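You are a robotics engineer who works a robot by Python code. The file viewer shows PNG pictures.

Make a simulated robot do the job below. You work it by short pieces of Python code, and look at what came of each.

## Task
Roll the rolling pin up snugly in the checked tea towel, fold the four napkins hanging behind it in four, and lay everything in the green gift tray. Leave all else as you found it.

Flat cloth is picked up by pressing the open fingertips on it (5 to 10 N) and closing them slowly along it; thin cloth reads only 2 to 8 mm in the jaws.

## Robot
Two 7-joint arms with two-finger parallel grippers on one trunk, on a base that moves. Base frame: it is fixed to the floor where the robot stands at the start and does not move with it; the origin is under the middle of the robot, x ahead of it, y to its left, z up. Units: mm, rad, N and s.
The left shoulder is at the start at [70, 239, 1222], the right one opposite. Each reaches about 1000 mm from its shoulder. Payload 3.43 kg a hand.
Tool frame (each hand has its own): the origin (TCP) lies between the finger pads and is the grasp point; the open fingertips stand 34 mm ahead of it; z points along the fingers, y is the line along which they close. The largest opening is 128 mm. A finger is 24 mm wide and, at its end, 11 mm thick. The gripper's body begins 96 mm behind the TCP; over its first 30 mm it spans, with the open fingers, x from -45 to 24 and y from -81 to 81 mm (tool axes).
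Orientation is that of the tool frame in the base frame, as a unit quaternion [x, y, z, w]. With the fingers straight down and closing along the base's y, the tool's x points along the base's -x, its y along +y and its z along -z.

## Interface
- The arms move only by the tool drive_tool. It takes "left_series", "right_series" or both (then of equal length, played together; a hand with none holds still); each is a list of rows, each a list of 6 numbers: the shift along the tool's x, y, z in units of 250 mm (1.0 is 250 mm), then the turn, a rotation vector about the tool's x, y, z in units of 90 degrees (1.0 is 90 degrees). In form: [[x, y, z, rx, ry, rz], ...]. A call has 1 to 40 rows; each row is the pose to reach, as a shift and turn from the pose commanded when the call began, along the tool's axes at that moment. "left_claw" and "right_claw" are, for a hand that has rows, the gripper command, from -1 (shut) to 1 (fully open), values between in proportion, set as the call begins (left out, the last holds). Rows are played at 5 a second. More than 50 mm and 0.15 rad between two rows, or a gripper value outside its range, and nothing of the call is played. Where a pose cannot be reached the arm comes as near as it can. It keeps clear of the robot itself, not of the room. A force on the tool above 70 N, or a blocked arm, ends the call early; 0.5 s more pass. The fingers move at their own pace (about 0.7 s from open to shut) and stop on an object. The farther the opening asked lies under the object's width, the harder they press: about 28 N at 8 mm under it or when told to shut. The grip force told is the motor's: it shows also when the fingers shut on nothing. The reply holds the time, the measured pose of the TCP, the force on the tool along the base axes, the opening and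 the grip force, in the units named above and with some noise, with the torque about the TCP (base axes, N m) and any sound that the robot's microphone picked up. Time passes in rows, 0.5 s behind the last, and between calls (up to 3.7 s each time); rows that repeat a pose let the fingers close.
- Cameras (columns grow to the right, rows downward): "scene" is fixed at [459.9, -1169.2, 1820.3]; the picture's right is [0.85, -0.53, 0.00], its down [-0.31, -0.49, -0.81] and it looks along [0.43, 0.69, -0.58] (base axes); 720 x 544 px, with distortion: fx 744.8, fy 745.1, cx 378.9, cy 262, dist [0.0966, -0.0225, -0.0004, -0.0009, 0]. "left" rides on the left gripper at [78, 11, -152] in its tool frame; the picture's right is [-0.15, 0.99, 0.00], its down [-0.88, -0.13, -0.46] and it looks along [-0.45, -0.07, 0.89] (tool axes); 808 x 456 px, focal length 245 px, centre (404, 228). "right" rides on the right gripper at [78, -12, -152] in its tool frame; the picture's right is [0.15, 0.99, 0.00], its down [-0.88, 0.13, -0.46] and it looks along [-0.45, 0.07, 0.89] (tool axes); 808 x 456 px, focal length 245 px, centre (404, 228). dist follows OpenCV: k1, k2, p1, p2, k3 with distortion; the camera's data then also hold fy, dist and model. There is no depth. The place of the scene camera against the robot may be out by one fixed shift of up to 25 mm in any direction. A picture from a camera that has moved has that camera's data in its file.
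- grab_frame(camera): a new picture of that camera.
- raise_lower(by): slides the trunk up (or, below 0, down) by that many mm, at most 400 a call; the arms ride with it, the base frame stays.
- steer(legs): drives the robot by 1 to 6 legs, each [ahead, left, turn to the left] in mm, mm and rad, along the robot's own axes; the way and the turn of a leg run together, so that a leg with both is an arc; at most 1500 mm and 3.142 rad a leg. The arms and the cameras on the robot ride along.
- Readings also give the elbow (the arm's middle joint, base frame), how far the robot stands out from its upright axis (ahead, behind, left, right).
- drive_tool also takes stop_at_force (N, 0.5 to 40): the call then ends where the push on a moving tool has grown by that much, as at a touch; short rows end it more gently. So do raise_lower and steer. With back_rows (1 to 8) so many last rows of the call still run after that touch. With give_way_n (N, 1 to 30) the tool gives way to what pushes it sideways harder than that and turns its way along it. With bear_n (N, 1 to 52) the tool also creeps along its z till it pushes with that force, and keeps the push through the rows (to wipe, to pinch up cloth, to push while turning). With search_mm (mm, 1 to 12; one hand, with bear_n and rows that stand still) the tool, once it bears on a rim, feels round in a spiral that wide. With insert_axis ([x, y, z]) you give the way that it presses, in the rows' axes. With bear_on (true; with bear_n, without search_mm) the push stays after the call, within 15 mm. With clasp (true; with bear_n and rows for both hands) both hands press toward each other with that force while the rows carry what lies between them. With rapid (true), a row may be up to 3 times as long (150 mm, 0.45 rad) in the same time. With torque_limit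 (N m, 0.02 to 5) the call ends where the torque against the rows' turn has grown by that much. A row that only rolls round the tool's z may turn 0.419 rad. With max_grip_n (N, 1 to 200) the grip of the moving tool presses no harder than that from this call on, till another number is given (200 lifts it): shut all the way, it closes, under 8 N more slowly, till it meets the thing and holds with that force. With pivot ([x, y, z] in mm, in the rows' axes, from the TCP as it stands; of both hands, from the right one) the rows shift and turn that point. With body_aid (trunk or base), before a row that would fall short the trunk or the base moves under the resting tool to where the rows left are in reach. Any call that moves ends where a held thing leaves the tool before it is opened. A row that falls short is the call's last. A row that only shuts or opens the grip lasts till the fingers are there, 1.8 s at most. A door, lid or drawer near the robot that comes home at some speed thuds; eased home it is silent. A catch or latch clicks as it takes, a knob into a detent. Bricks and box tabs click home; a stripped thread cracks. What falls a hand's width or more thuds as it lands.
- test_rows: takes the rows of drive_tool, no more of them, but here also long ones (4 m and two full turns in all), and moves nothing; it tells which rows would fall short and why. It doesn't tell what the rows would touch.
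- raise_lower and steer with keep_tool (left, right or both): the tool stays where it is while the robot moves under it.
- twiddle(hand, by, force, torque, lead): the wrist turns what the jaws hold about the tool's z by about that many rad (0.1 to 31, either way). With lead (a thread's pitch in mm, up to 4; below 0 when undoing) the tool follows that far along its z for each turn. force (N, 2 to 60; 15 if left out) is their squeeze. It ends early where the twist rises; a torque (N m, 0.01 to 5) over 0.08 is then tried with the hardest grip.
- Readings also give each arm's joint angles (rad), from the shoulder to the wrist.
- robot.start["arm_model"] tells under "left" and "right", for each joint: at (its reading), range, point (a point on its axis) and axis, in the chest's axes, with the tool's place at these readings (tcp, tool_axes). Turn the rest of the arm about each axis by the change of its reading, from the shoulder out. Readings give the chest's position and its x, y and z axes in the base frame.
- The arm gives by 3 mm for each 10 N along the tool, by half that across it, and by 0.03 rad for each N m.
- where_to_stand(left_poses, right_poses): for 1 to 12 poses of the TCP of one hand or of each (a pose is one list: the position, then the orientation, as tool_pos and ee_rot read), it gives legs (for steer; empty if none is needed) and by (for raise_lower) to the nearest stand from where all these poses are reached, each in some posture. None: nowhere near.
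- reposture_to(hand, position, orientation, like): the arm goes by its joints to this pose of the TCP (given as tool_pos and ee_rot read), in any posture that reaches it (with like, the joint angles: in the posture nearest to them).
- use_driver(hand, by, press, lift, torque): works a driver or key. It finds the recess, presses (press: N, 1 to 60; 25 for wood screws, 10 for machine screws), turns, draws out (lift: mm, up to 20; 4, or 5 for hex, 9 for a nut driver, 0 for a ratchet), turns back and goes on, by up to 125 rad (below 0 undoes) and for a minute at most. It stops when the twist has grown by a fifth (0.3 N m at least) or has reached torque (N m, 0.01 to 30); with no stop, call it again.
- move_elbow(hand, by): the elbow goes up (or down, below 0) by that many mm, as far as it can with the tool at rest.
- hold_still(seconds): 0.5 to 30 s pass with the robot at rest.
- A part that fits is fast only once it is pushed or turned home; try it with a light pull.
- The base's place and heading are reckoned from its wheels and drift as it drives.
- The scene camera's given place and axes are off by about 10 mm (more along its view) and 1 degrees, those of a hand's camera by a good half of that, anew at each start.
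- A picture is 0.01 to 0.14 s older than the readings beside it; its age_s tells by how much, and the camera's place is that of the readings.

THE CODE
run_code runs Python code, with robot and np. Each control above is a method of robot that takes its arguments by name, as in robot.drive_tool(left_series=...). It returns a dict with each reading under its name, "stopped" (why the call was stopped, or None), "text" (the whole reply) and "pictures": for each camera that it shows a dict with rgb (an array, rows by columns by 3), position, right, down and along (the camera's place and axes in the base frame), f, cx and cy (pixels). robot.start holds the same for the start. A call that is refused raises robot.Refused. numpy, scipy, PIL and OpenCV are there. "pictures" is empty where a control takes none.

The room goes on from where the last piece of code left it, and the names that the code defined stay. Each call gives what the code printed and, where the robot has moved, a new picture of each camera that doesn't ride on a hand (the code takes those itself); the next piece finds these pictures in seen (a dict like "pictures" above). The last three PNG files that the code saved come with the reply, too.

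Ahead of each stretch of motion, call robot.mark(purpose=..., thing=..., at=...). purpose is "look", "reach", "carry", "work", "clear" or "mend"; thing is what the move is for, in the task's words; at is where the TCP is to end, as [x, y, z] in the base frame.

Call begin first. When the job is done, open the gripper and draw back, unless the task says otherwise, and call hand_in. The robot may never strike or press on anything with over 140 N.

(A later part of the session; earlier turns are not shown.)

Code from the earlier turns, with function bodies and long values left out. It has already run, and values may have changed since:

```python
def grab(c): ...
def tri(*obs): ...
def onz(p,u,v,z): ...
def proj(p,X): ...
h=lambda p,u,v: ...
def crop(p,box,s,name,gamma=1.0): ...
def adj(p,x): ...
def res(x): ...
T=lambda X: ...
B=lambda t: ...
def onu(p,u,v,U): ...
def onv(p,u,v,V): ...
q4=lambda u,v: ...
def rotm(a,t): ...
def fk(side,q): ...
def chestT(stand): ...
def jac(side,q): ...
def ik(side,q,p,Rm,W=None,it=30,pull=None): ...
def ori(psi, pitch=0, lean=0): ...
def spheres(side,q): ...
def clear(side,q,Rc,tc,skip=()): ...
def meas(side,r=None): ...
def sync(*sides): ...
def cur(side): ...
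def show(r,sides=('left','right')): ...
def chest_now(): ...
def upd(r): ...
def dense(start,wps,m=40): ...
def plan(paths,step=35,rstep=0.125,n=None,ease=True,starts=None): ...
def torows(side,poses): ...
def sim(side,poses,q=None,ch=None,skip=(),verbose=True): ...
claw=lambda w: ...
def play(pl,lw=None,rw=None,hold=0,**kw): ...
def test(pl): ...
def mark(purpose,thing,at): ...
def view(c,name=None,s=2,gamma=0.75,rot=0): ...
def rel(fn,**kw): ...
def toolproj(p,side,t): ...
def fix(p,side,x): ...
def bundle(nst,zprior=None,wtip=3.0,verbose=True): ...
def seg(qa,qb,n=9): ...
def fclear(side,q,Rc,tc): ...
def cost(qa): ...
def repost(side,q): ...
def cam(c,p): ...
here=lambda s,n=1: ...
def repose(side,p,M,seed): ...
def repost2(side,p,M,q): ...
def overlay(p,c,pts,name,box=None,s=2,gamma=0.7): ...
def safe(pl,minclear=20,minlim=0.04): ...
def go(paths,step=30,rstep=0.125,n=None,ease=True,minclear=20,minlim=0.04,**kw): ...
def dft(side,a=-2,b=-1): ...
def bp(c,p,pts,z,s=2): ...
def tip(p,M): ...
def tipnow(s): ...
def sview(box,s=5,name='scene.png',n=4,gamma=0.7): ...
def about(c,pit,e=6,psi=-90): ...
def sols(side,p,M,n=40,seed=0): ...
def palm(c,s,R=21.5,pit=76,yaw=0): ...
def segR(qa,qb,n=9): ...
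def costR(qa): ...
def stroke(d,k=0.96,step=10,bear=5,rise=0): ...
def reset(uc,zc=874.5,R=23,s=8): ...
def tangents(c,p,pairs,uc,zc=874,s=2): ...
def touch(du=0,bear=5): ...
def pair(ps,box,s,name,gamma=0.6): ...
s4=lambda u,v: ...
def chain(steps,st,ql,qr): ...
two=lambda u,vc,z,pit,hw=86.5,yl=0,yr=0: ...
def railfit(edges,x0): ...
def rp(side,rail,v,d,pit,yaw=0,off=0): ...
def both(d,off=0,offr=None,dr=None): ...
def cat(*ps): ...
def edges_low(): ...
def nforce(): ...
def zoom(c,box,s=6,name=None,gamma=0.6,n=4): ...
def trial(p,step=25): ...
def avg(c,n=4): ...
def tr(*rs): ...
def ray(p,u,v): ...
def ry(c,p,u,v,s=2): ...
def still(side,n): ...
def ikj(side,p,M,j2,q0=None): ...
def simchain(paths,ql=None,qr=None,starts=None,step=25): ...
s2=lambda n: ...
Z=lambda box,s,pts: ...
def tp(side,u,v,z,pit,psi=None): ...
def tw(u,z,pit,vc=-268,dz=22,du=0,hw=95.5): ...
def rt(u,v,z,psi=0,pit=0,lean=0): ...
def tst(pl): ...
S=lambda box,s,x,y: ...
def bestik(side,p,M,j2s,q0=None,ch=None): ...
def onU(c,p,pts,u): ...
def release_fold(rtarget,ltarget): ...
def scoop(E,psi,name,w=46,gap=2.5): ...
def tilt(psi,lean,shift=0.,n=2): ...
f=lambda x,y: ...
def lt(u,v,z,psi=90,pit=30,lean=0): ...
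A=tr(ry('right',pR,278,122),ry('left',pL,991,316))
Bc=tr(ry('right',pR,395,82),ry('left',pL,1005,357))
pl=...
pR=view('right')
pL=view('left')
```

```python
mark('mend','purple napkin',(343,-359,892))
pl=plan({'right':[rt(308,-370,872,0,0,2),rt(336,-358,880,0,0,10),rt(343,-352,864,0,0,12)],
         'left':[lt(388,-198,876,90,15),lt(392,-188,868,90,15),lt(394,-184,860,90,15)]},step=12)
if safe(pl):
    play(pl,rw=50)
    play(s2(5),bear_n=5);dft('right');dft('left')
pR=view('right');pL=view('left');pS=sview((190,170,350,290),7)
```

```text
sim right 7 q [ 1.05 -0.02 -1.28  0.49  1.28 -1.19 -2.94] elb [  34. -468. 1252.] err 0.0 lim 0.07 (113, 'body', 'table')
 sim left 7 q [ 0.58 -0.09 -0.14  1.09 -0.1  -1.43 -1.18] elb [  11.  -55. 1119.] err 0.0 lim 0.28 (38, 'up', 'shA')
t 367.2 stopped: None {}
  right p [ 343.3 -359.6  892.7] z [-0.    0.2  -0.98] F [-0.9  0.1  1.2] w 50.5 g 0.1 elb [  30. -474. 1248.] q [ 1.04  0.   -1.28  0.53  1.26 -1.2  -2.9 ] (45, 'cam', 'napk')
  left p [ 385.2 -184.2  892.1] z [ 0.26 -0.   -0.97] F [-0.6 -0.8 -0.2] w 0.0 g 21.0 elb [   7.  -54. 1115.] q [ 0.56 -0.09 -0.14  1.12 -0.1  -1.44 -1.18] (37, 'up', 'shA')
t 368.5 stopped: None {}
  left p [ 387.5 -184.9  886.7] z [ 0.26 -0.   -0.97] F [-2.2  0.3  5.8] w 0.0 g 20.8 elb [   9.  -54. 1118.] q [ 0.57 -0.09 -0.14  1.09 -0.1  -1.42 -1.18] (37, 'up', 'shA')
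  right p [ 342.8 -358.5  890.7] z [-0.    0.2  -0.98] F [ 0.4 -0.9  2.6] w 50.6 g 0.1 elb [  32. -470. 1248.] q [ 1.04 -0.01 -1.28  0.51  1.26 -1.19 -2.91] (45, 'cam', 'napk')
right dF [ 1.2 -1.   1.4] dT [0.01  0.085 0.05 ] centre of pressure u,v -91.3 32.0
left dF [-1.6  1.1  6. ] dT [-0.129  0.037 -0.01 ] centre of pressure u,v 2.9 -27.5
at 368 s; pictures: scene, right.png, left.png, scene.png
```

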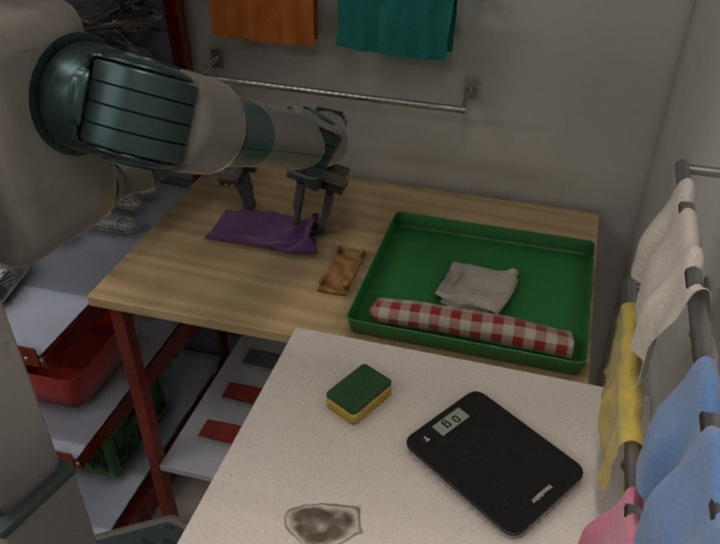

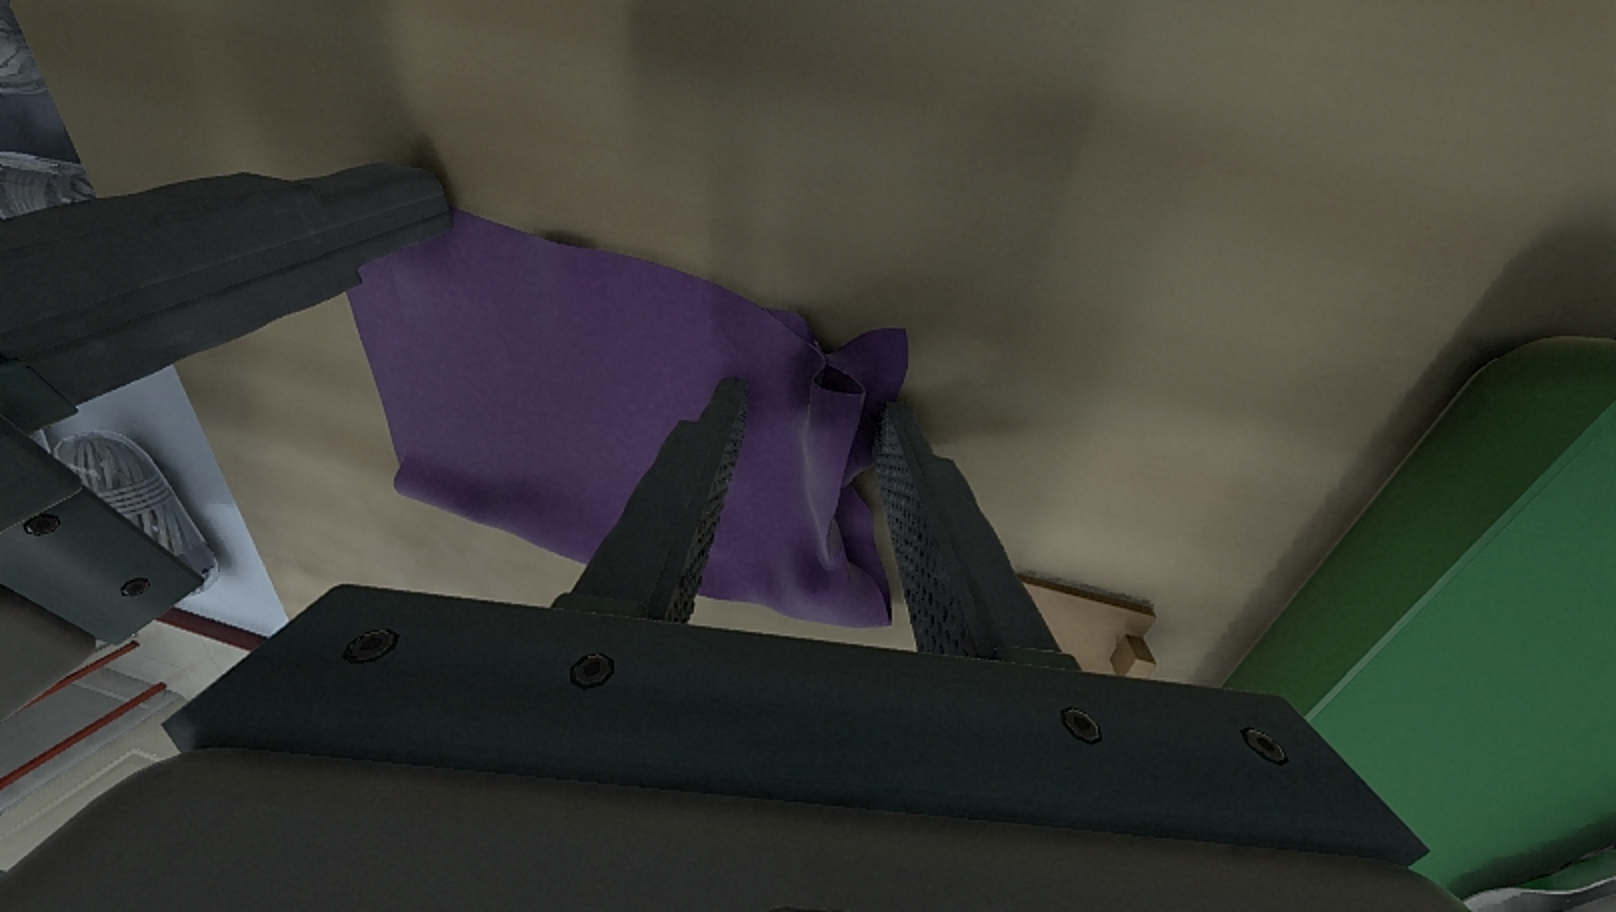

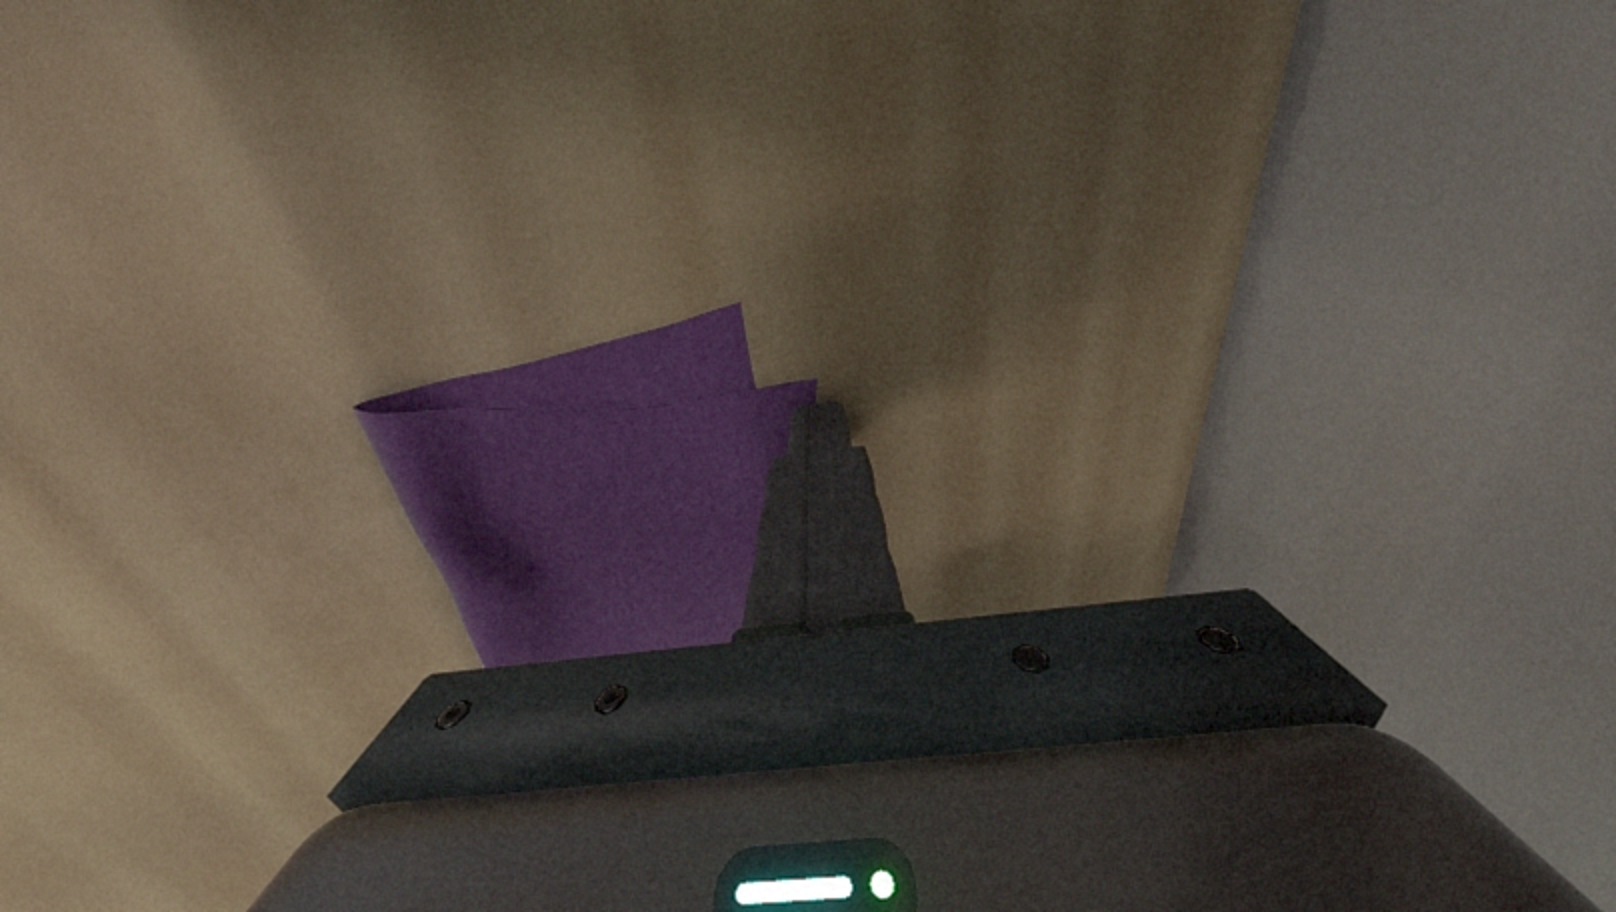

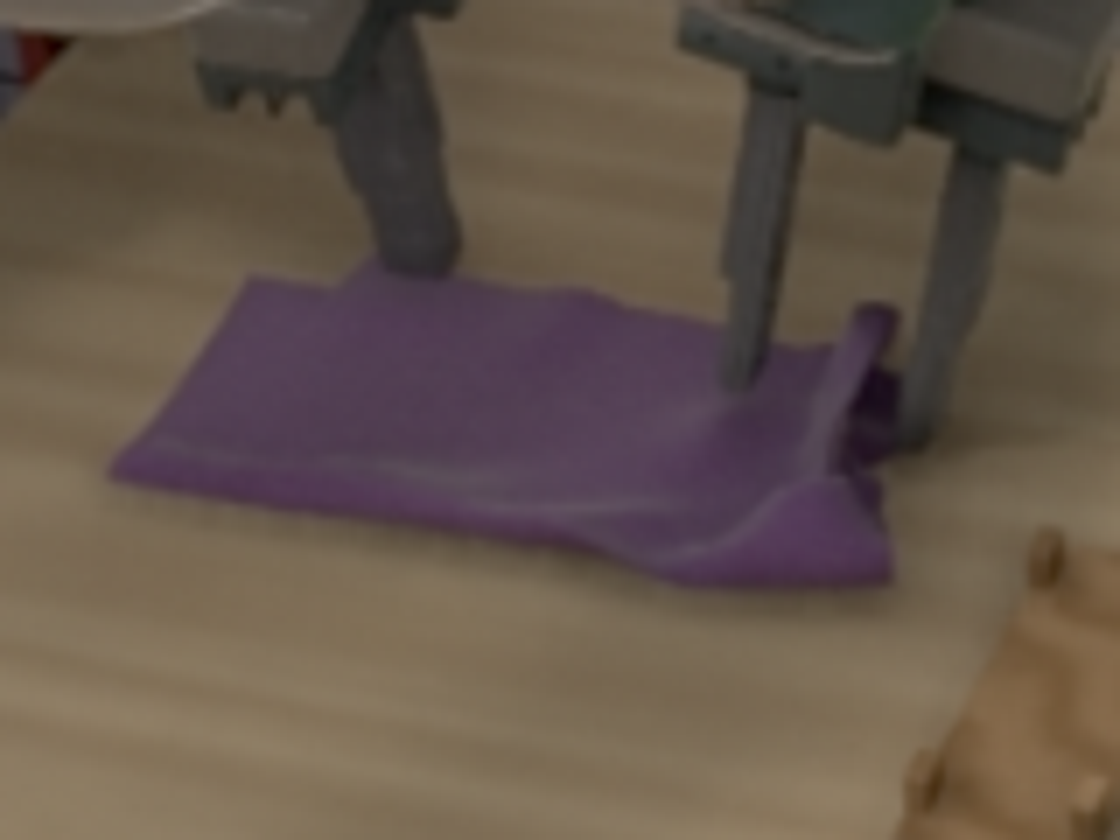

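```python
pZ=zoom('right',(740,280,960,640),8,'right_z.png',gamma=0.4,n=12)
print('flap',bp('right',pR,[(906,328),(907,365),(897,400),(875,465),(886,403),(905,404)],851))
pS=sview((285,200,340,260),16,n=10,gamma=0.55)
```

```text
flap [[ 382.6 -379.2  851. ]
 [ 369.5 -382.7  851. ]
 [ 355.5 -382.3  851. ]
 [ 326.3 -380.   851. ]
 [ 353.4 -378.5  851. ]
 [ 354.6 -385.6  851. ]]
at 368 s; pictures: right_z.png, scene.png
```

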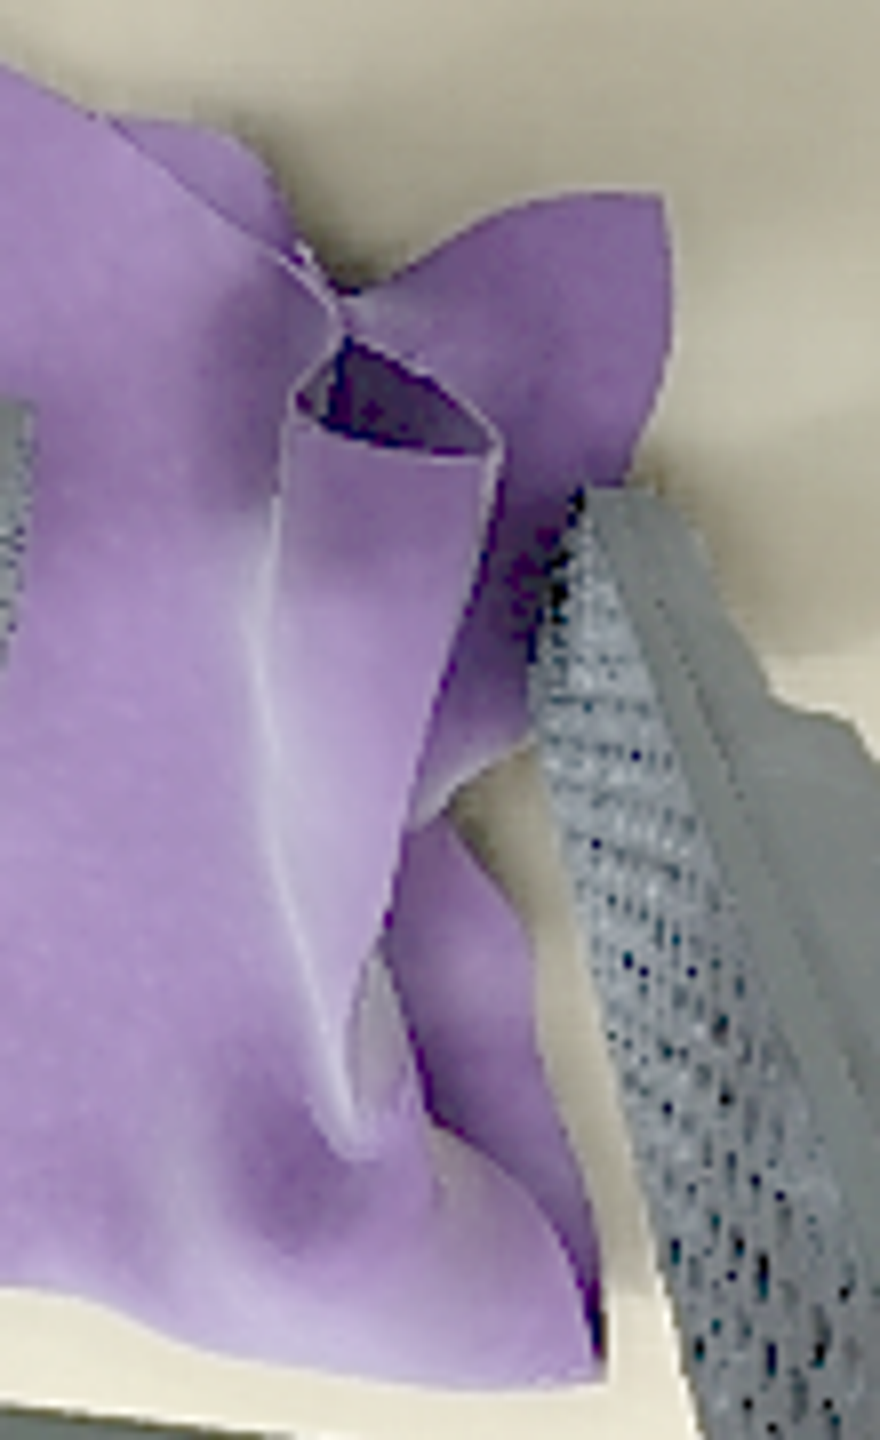

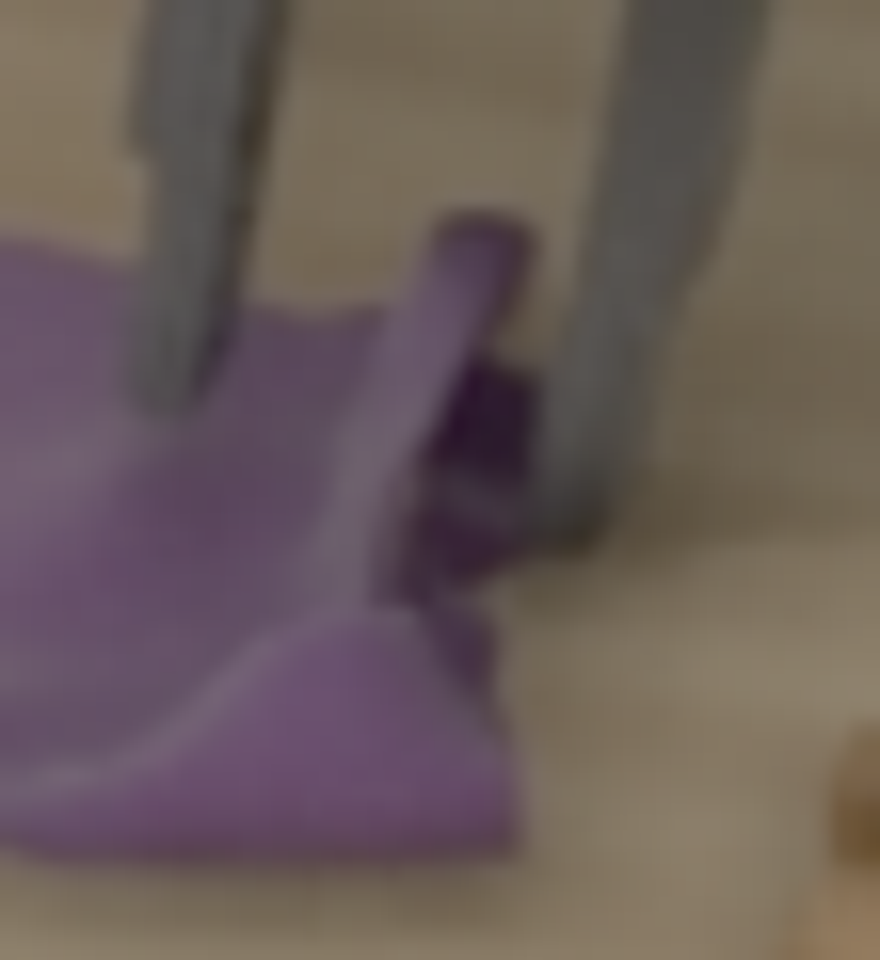

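```python
play(plan({'right':[rt(343,-352,865,0,0,9),rt(345,-347,863,0,0,6),rt(345,-346.5,857,0,0,5)]},n=4,ease=False))
play(s2(4),bear_n=5);dft('right')
def shiftrows(side,d,n,hold=1):
    p,M=cur(side);return [(p+np.array(d,float)*k/n,M) for k in range(1,n+1)]+[(p+np.array(d,float),M)]*hold
pl={'left':shiftrows('left',(0,18,0),6),'right':shiftrows('right',(0,-30,0),6)}
if safe(pl): play(pl,bear_n=5)
pR=view('right');pL=view('left');pS=sview((190,170,350,290),7)
```

```text
t 369.7 stopped: None {}
  right p [ 344.5 -349.4  890.6] z [-0.    0.09 -1.  ] F [-0.3 -0.6  0.6] w 50.5 g 0.1 elb [  36. -447. 1254.] q [ 1.05 -0.06 -1.34  0.48  1.18 -1.21 -2.83] (44, 'cam', 'napk')
t 370.6 stopped: None {}
  left p [ 387.6 -184.9  886.8] z [ 0.26 -0.   -0.97] F [-1.1 -0.5  3.9] w 0.0 g 20.4 elb [  10.  -55. 1118.] q [ 0.57 -0.09 -0.14  1.09 -0.1  -1.42 -1.18] (37, 'up', 'shA')
  right p [ 345.2 -348.8  888.2] z [-0.    0.08 -1.  ] F [-0.7  0.4  4.8] w 50.5 g 0.2 elb [  37. -440. 1255.] q [ 1.05 -0.08 -1.34  0.45  1.18 -1.2  -2.85] (44, 'cam', 'napk')
right dF [-0.5  1.   4.2] dT [-0.293  0.065 -0.01 ] centre of pressure u,v -11.8 -77.6
 sim left 7 q [ 0.57 -0.07 -0.13  1.09 -0.08 -1.42 -1.2 ] elb [  11.  -44. 1116.] err 0.0 lim 0.31 (27, 'up', 'shA')
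 sim right 7 q [ 1.06 -0.08 -1.32  0.36  1.2  -1.19 -2.94] elb [  39. -442. 1259.] err 0.0 lim 0.06 (112, 'body', 'table')
t 372.3 stopped: None {}
  left p [ 387.6 -167.5  886.7] z [ 0.26 -0.01 -0.96] F [-0.6 -2.1  5.2] w 0.0 g 20.3 elb [   7.  -43. 1113.] q [ 0.56 -0.07 -0.13  1.12 -0.08 -1.43 -1.2 ] (25, 'up', 'shA')
  right p [ 345.8 -378.2  888.1] z [ 0.    0.08 -1.  ] F [-0.2  2.1  6.4] w 50.2 g 0.0 elb [  35. -460. 1254.] q [ 1.05 -0.04 -1.32  0.47  1.18 -1.2  -2.88] (43, 'cam', 'napk')
at 372 s; pictures: scene, right.png, left.png, scene.png
```

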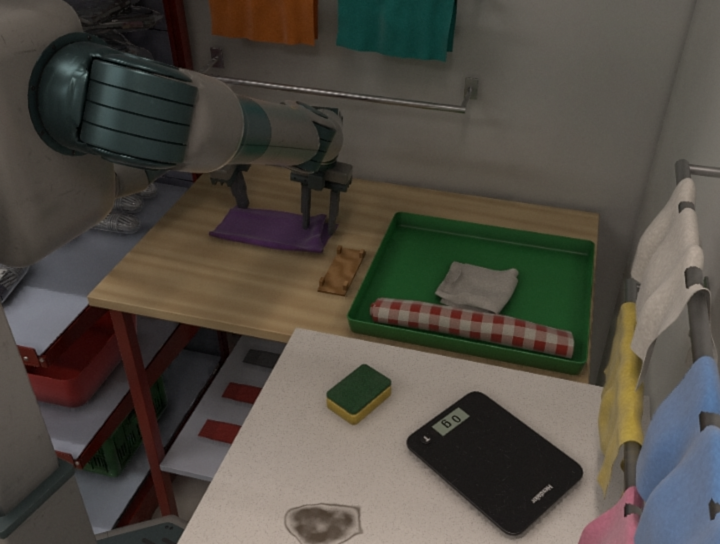

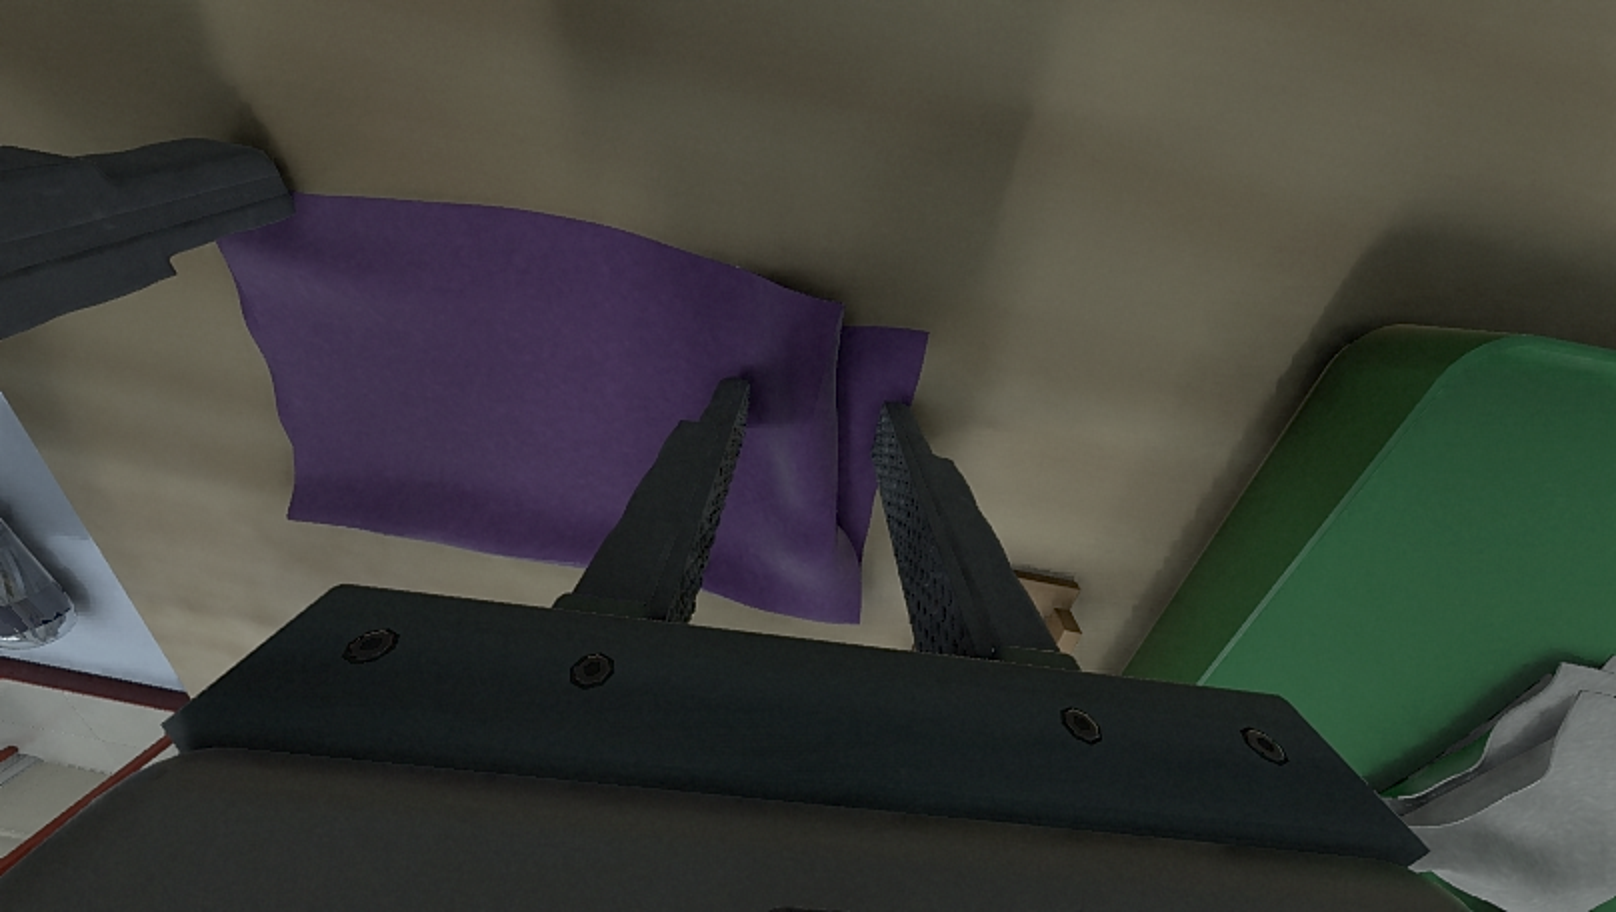

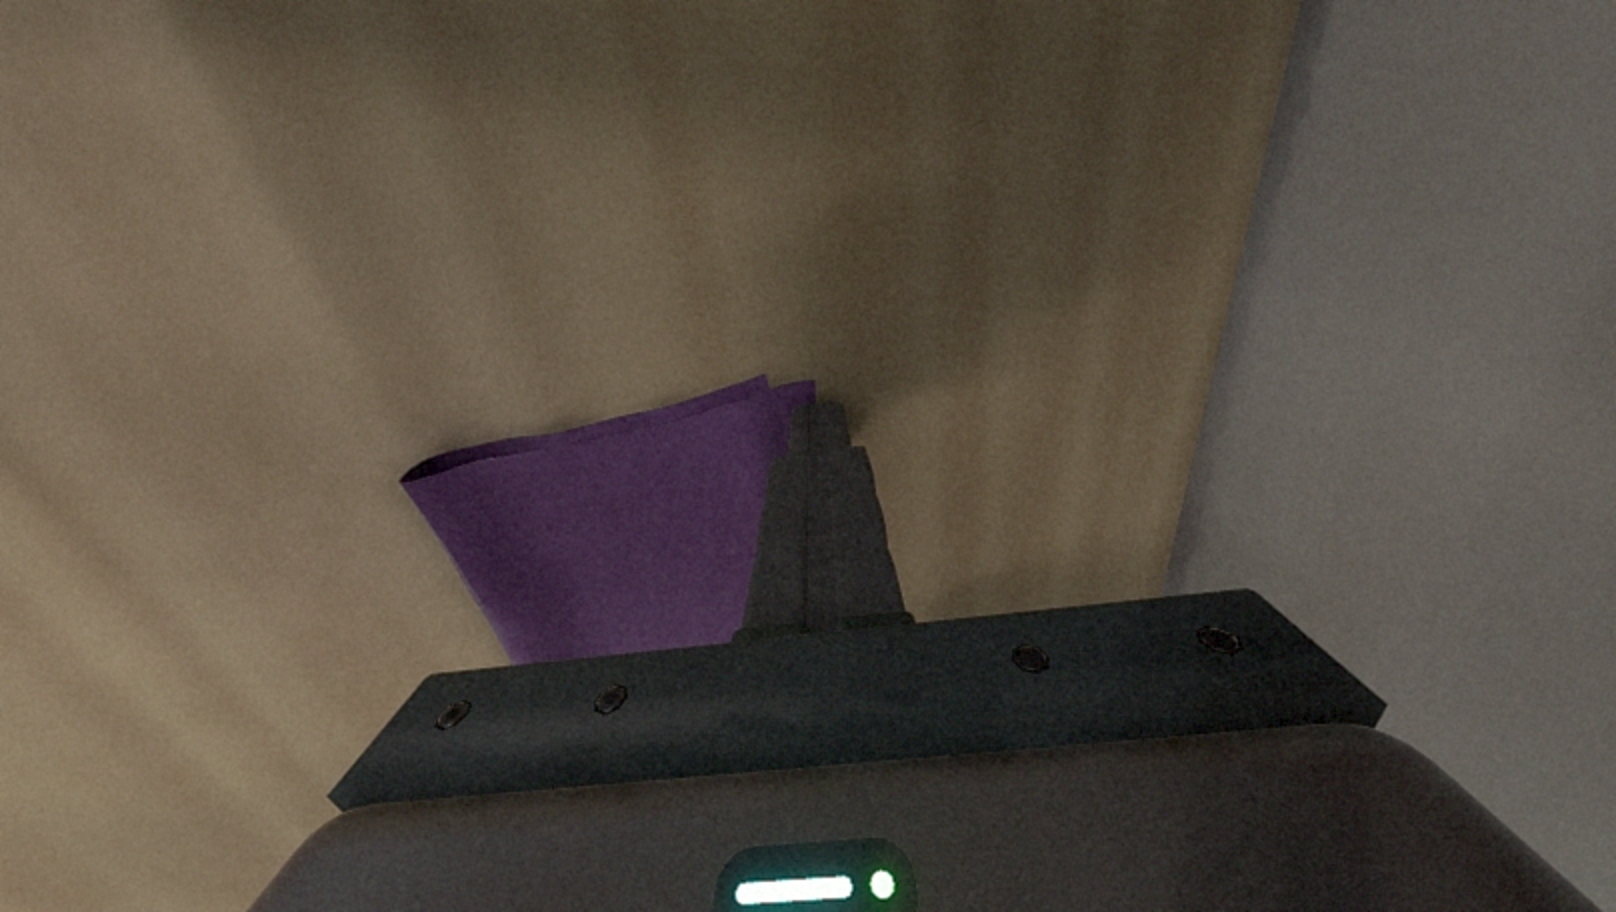

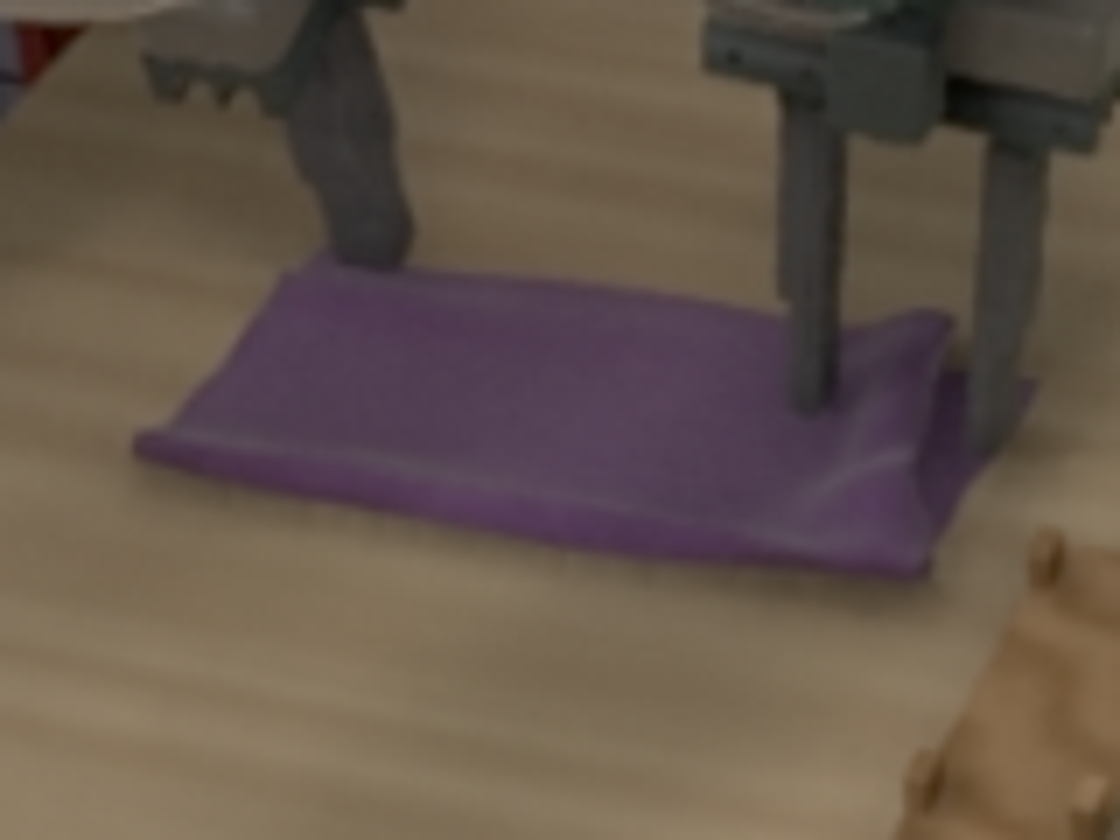

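```python
pZ=zoom('right',(720,240,960,640),7,'right_z.png',gamma=0.4,n=12)
print('lower edge',bp('right',pR,[(928,332),(912,398),(877,487),(862,565),(860,622),(848,326)],851))
print('A',bp('left',pL,[(766,374)],851),'B',bp('left',pL,[(815,380)],852),'nl',bp('left',pL,[(400,481)],860))
pS=sview((295,200,345,260),16,n=10,gamma=0.55)
```

```text
lower edge [[ 385.8 -411.   851. ]
 [ 360.5 -411.7  851. ]
 [ 319.4 -407.4  851. ]
 [ 277.9 -409.8  851. ]
 [ 243.4 -416.1  851. ]
 [ 382.7 -382.3  851. ]]
A [[ 379.2 -140.9  851. ]] B [[ 398.  -147.3  852. ]] nl [[ 250.4 -147.   860. ]]
at 372 s; pictures: right_z.png, scene.png
```

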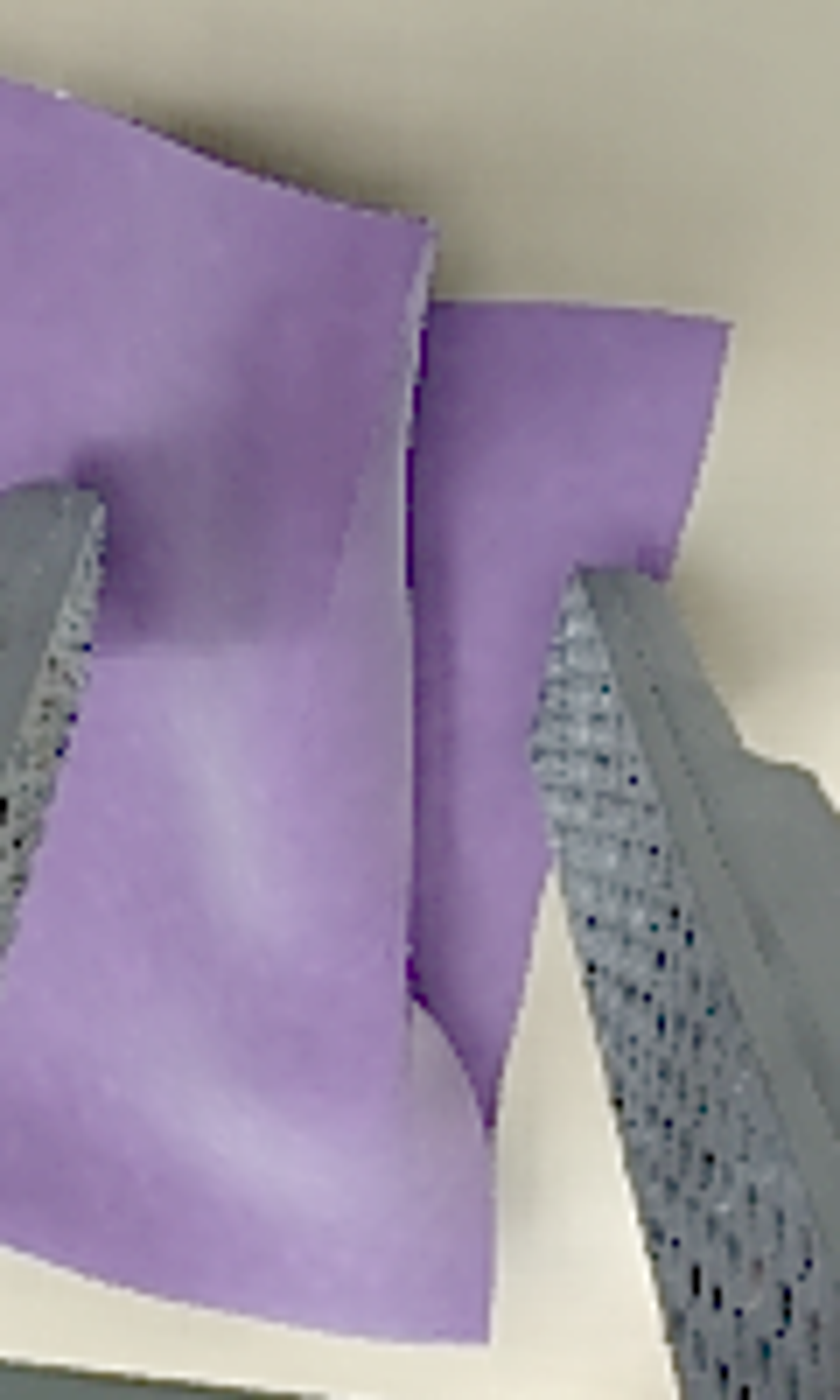

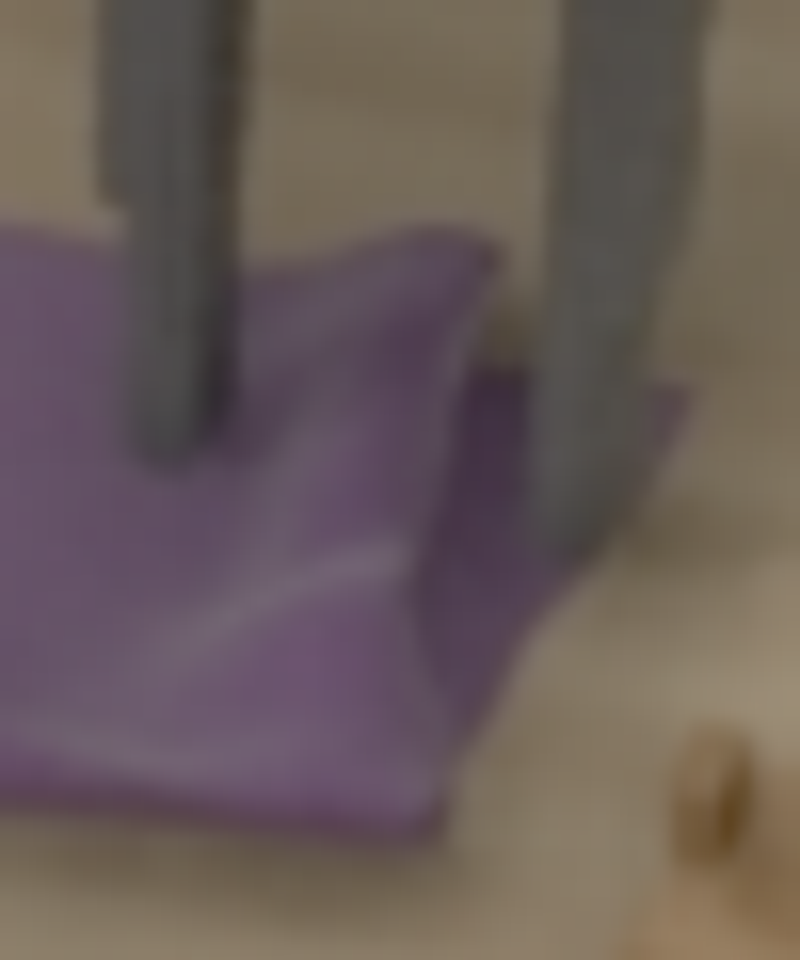

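```python
mark('reach','purple napkin',(316,-371,885))
pl=plan({'right':[rt(342,-375,870,0,0,3),rt(320,-372,872,0,0,1),rt(316,-371,856,0,0,0.45)],
         'left':[lt(394,-169,872,90,15),lt(385,-185,900,90,17),lt(372,-198,925,90,20)]},step=14)
if safe(pl):
    play(pl,rw=54)
    play(still('right',5),bear_n=10);dft('right');print(cur('right')[1][:,2])
pR=zoom('right',(600,150,1100,560),6,'right_z.png');pS=sview((190,170,350,290),7)
```

```text
sim right 7 q [ 1.02  0.05 -1.39  0.74  1.1  -1.26 -2.66] elb [  22. -494. 1241.] err 0.0 lim 0.12 (118, 'body', 'table')
 sim left 7 q [ 0.5  -0.11 -0.18  1.38 -0.15 -1.58 -1.16] elb [ -18.  -58. 1101.] err 0.0 lim 0.29 (27, 'up', 'shA')
t 375.1 stopped: None {}
  right p [ 314.5 -372.6  886.9] z [ 0.    0.01 -1.  ] F [ 0.3 -0.7  0.4] w 54.2 g 0.0 elb [  18. -505. 1236.] q [ 1.02  0.08 -1.38  0.8   1.08 -1.28 -2.63] (74, 'cam', 'napk')
  left p [ 360.7 -197.4  954.3] z [ 0.34  0.   -0.94] F [-0.6 -0.2 -1. ] w 0.0 g 20.6 elb [ -20.  -55. 1098.] q [ 0.49 -0.1  -0.19  1.41 -0.14 -1.59 -1.16] (39, 'up', 'shA')
t 376.3 stopped: None {}
  right p [ 314.8 -372.2  885.4] z [-0.  0. -1.] F [-1.3 -0.6 10.7] w 54.2 g 0.1 elb [  19. -500. 1236.] q [ 1.01  0.07 -1.38  0.78  1.08 -1.27 -2.64] (74, 'cam', 'napk')
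right dF [-1.6  0.1 10.3] dT [-0.305  0.022 -0.04 ] centre of pressure u,v 3.2 -30.1
[-0.00040949  0.00445407 -0.99999   ]
at 376 s; pictures: scene, right_z.png, scene.png
```

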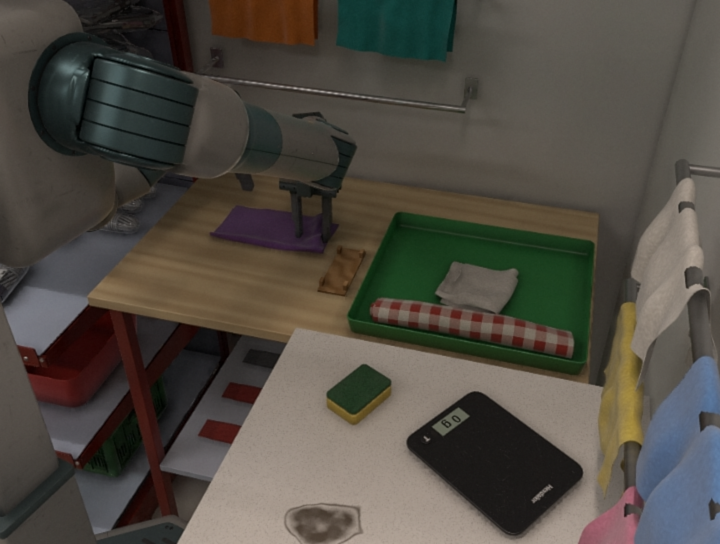

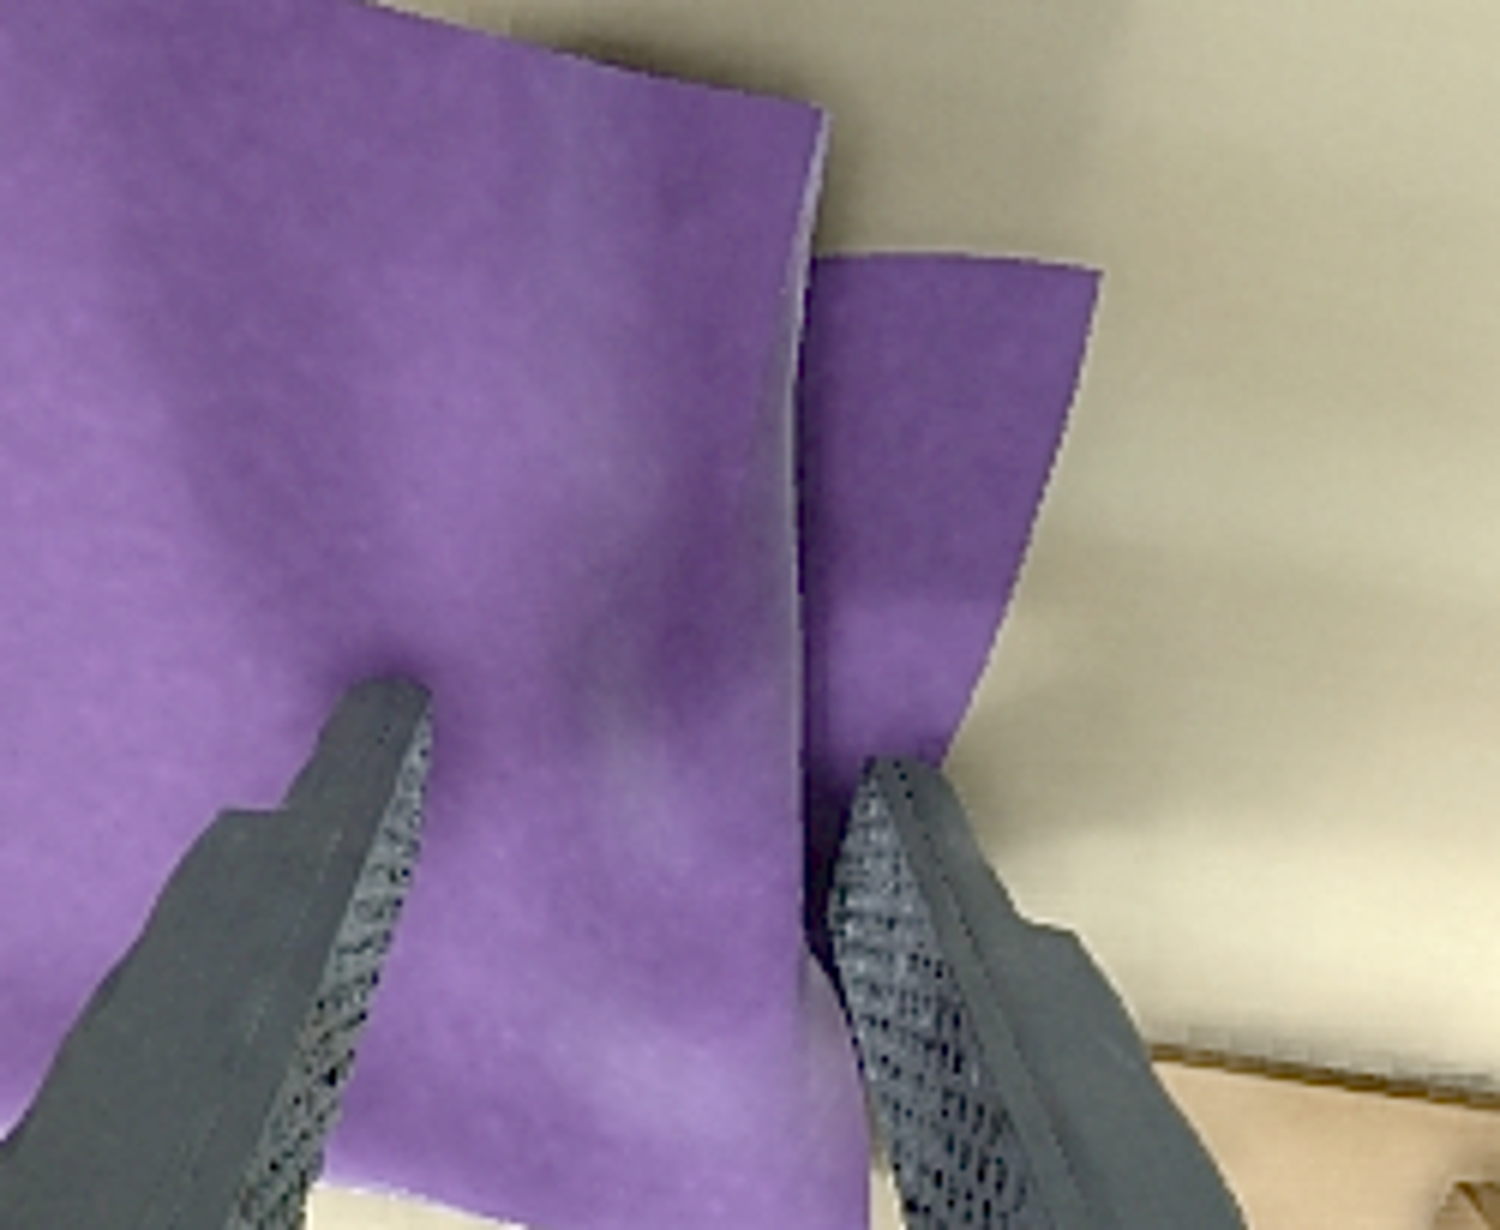

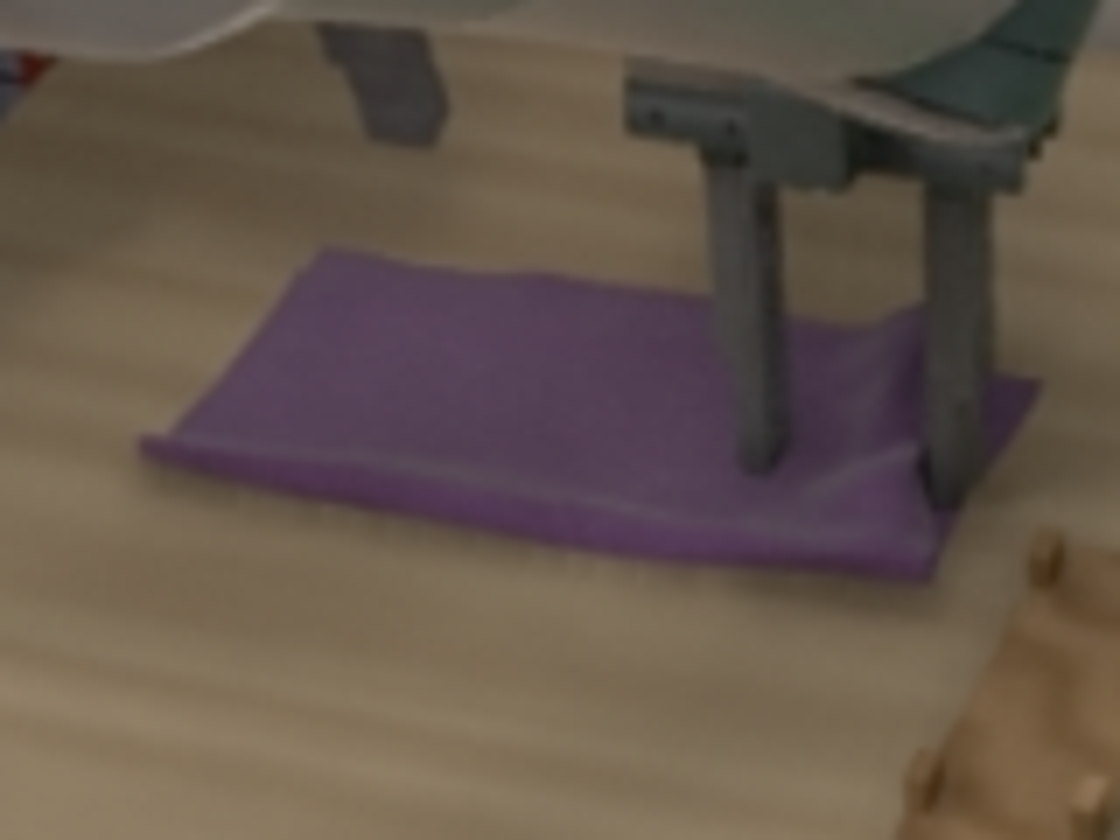

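```python
play(tilt(0,-0.2,0,1),hold=2,bear_n=10);dft('right',-3,-1);print(cur('right')[1][:,2])
```

```text
t 377.1 stopped: None {}
  right p [ 314.9 -372.1  885.3] z [-0.  0. -1.] F [-1.2 -1.   9.9] w 54.1 g 0.0 elb [  19. -500. 1236.] q [ 1.01  0.07 -1.38  0.78  1.07 -1.27 -2.64] (74, 'cam', 'napk')
right dF [-1.5 -0.3  9.5] dT [-0.143  0.036 -0.03 ] centre of pressure u,v 1.5 -14.1
[-0.00040949  0.00445407 -0.99999   ]
at 377 s; pictures: scene
```

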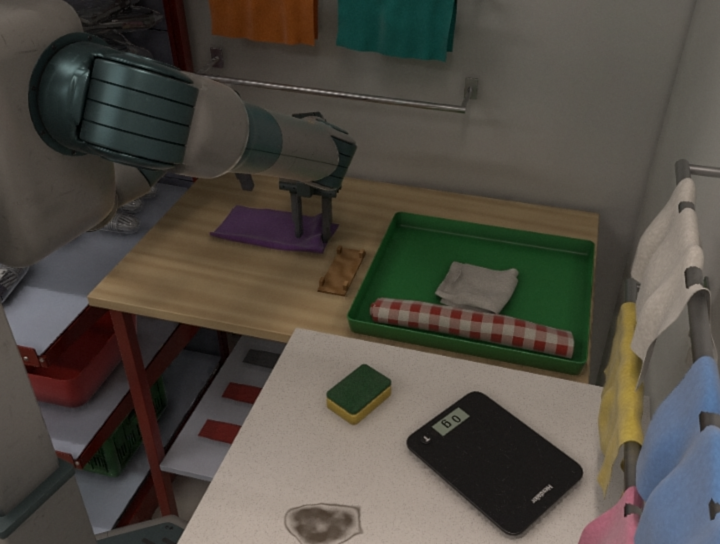

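```python
mark('work','purple napkin',(315,-372,885))
r=play(still('right',6),rw=0,bear_n=10,max_grip_n=40);dft('right',-4,-1)
pR=zoom('right',(600,150,1100,560),6,'right_z.png');pS=sview((190,170,350,290),7)
```

```text
t 383.4 stopped: None {}
  right p [ 315.7 -372.8  885.4] z [ 0.    0.01 -1.  ] F [-0.7 -2.2  9.7] w 3.6 g 7.6 elb [  19. -500. 1236.] q [ 1.01  0.07 -1.38  0.77  1.07 -1.27 -2.64] (74, 'cam', 'napk')
right dF [-1.  -1.5  9.3] dT [-0.152 -0.077 -0.02 ] centre of pressure u,v 12.0 -10.8
at 383 s; pictures: scene, right_z.png, scene.png
```

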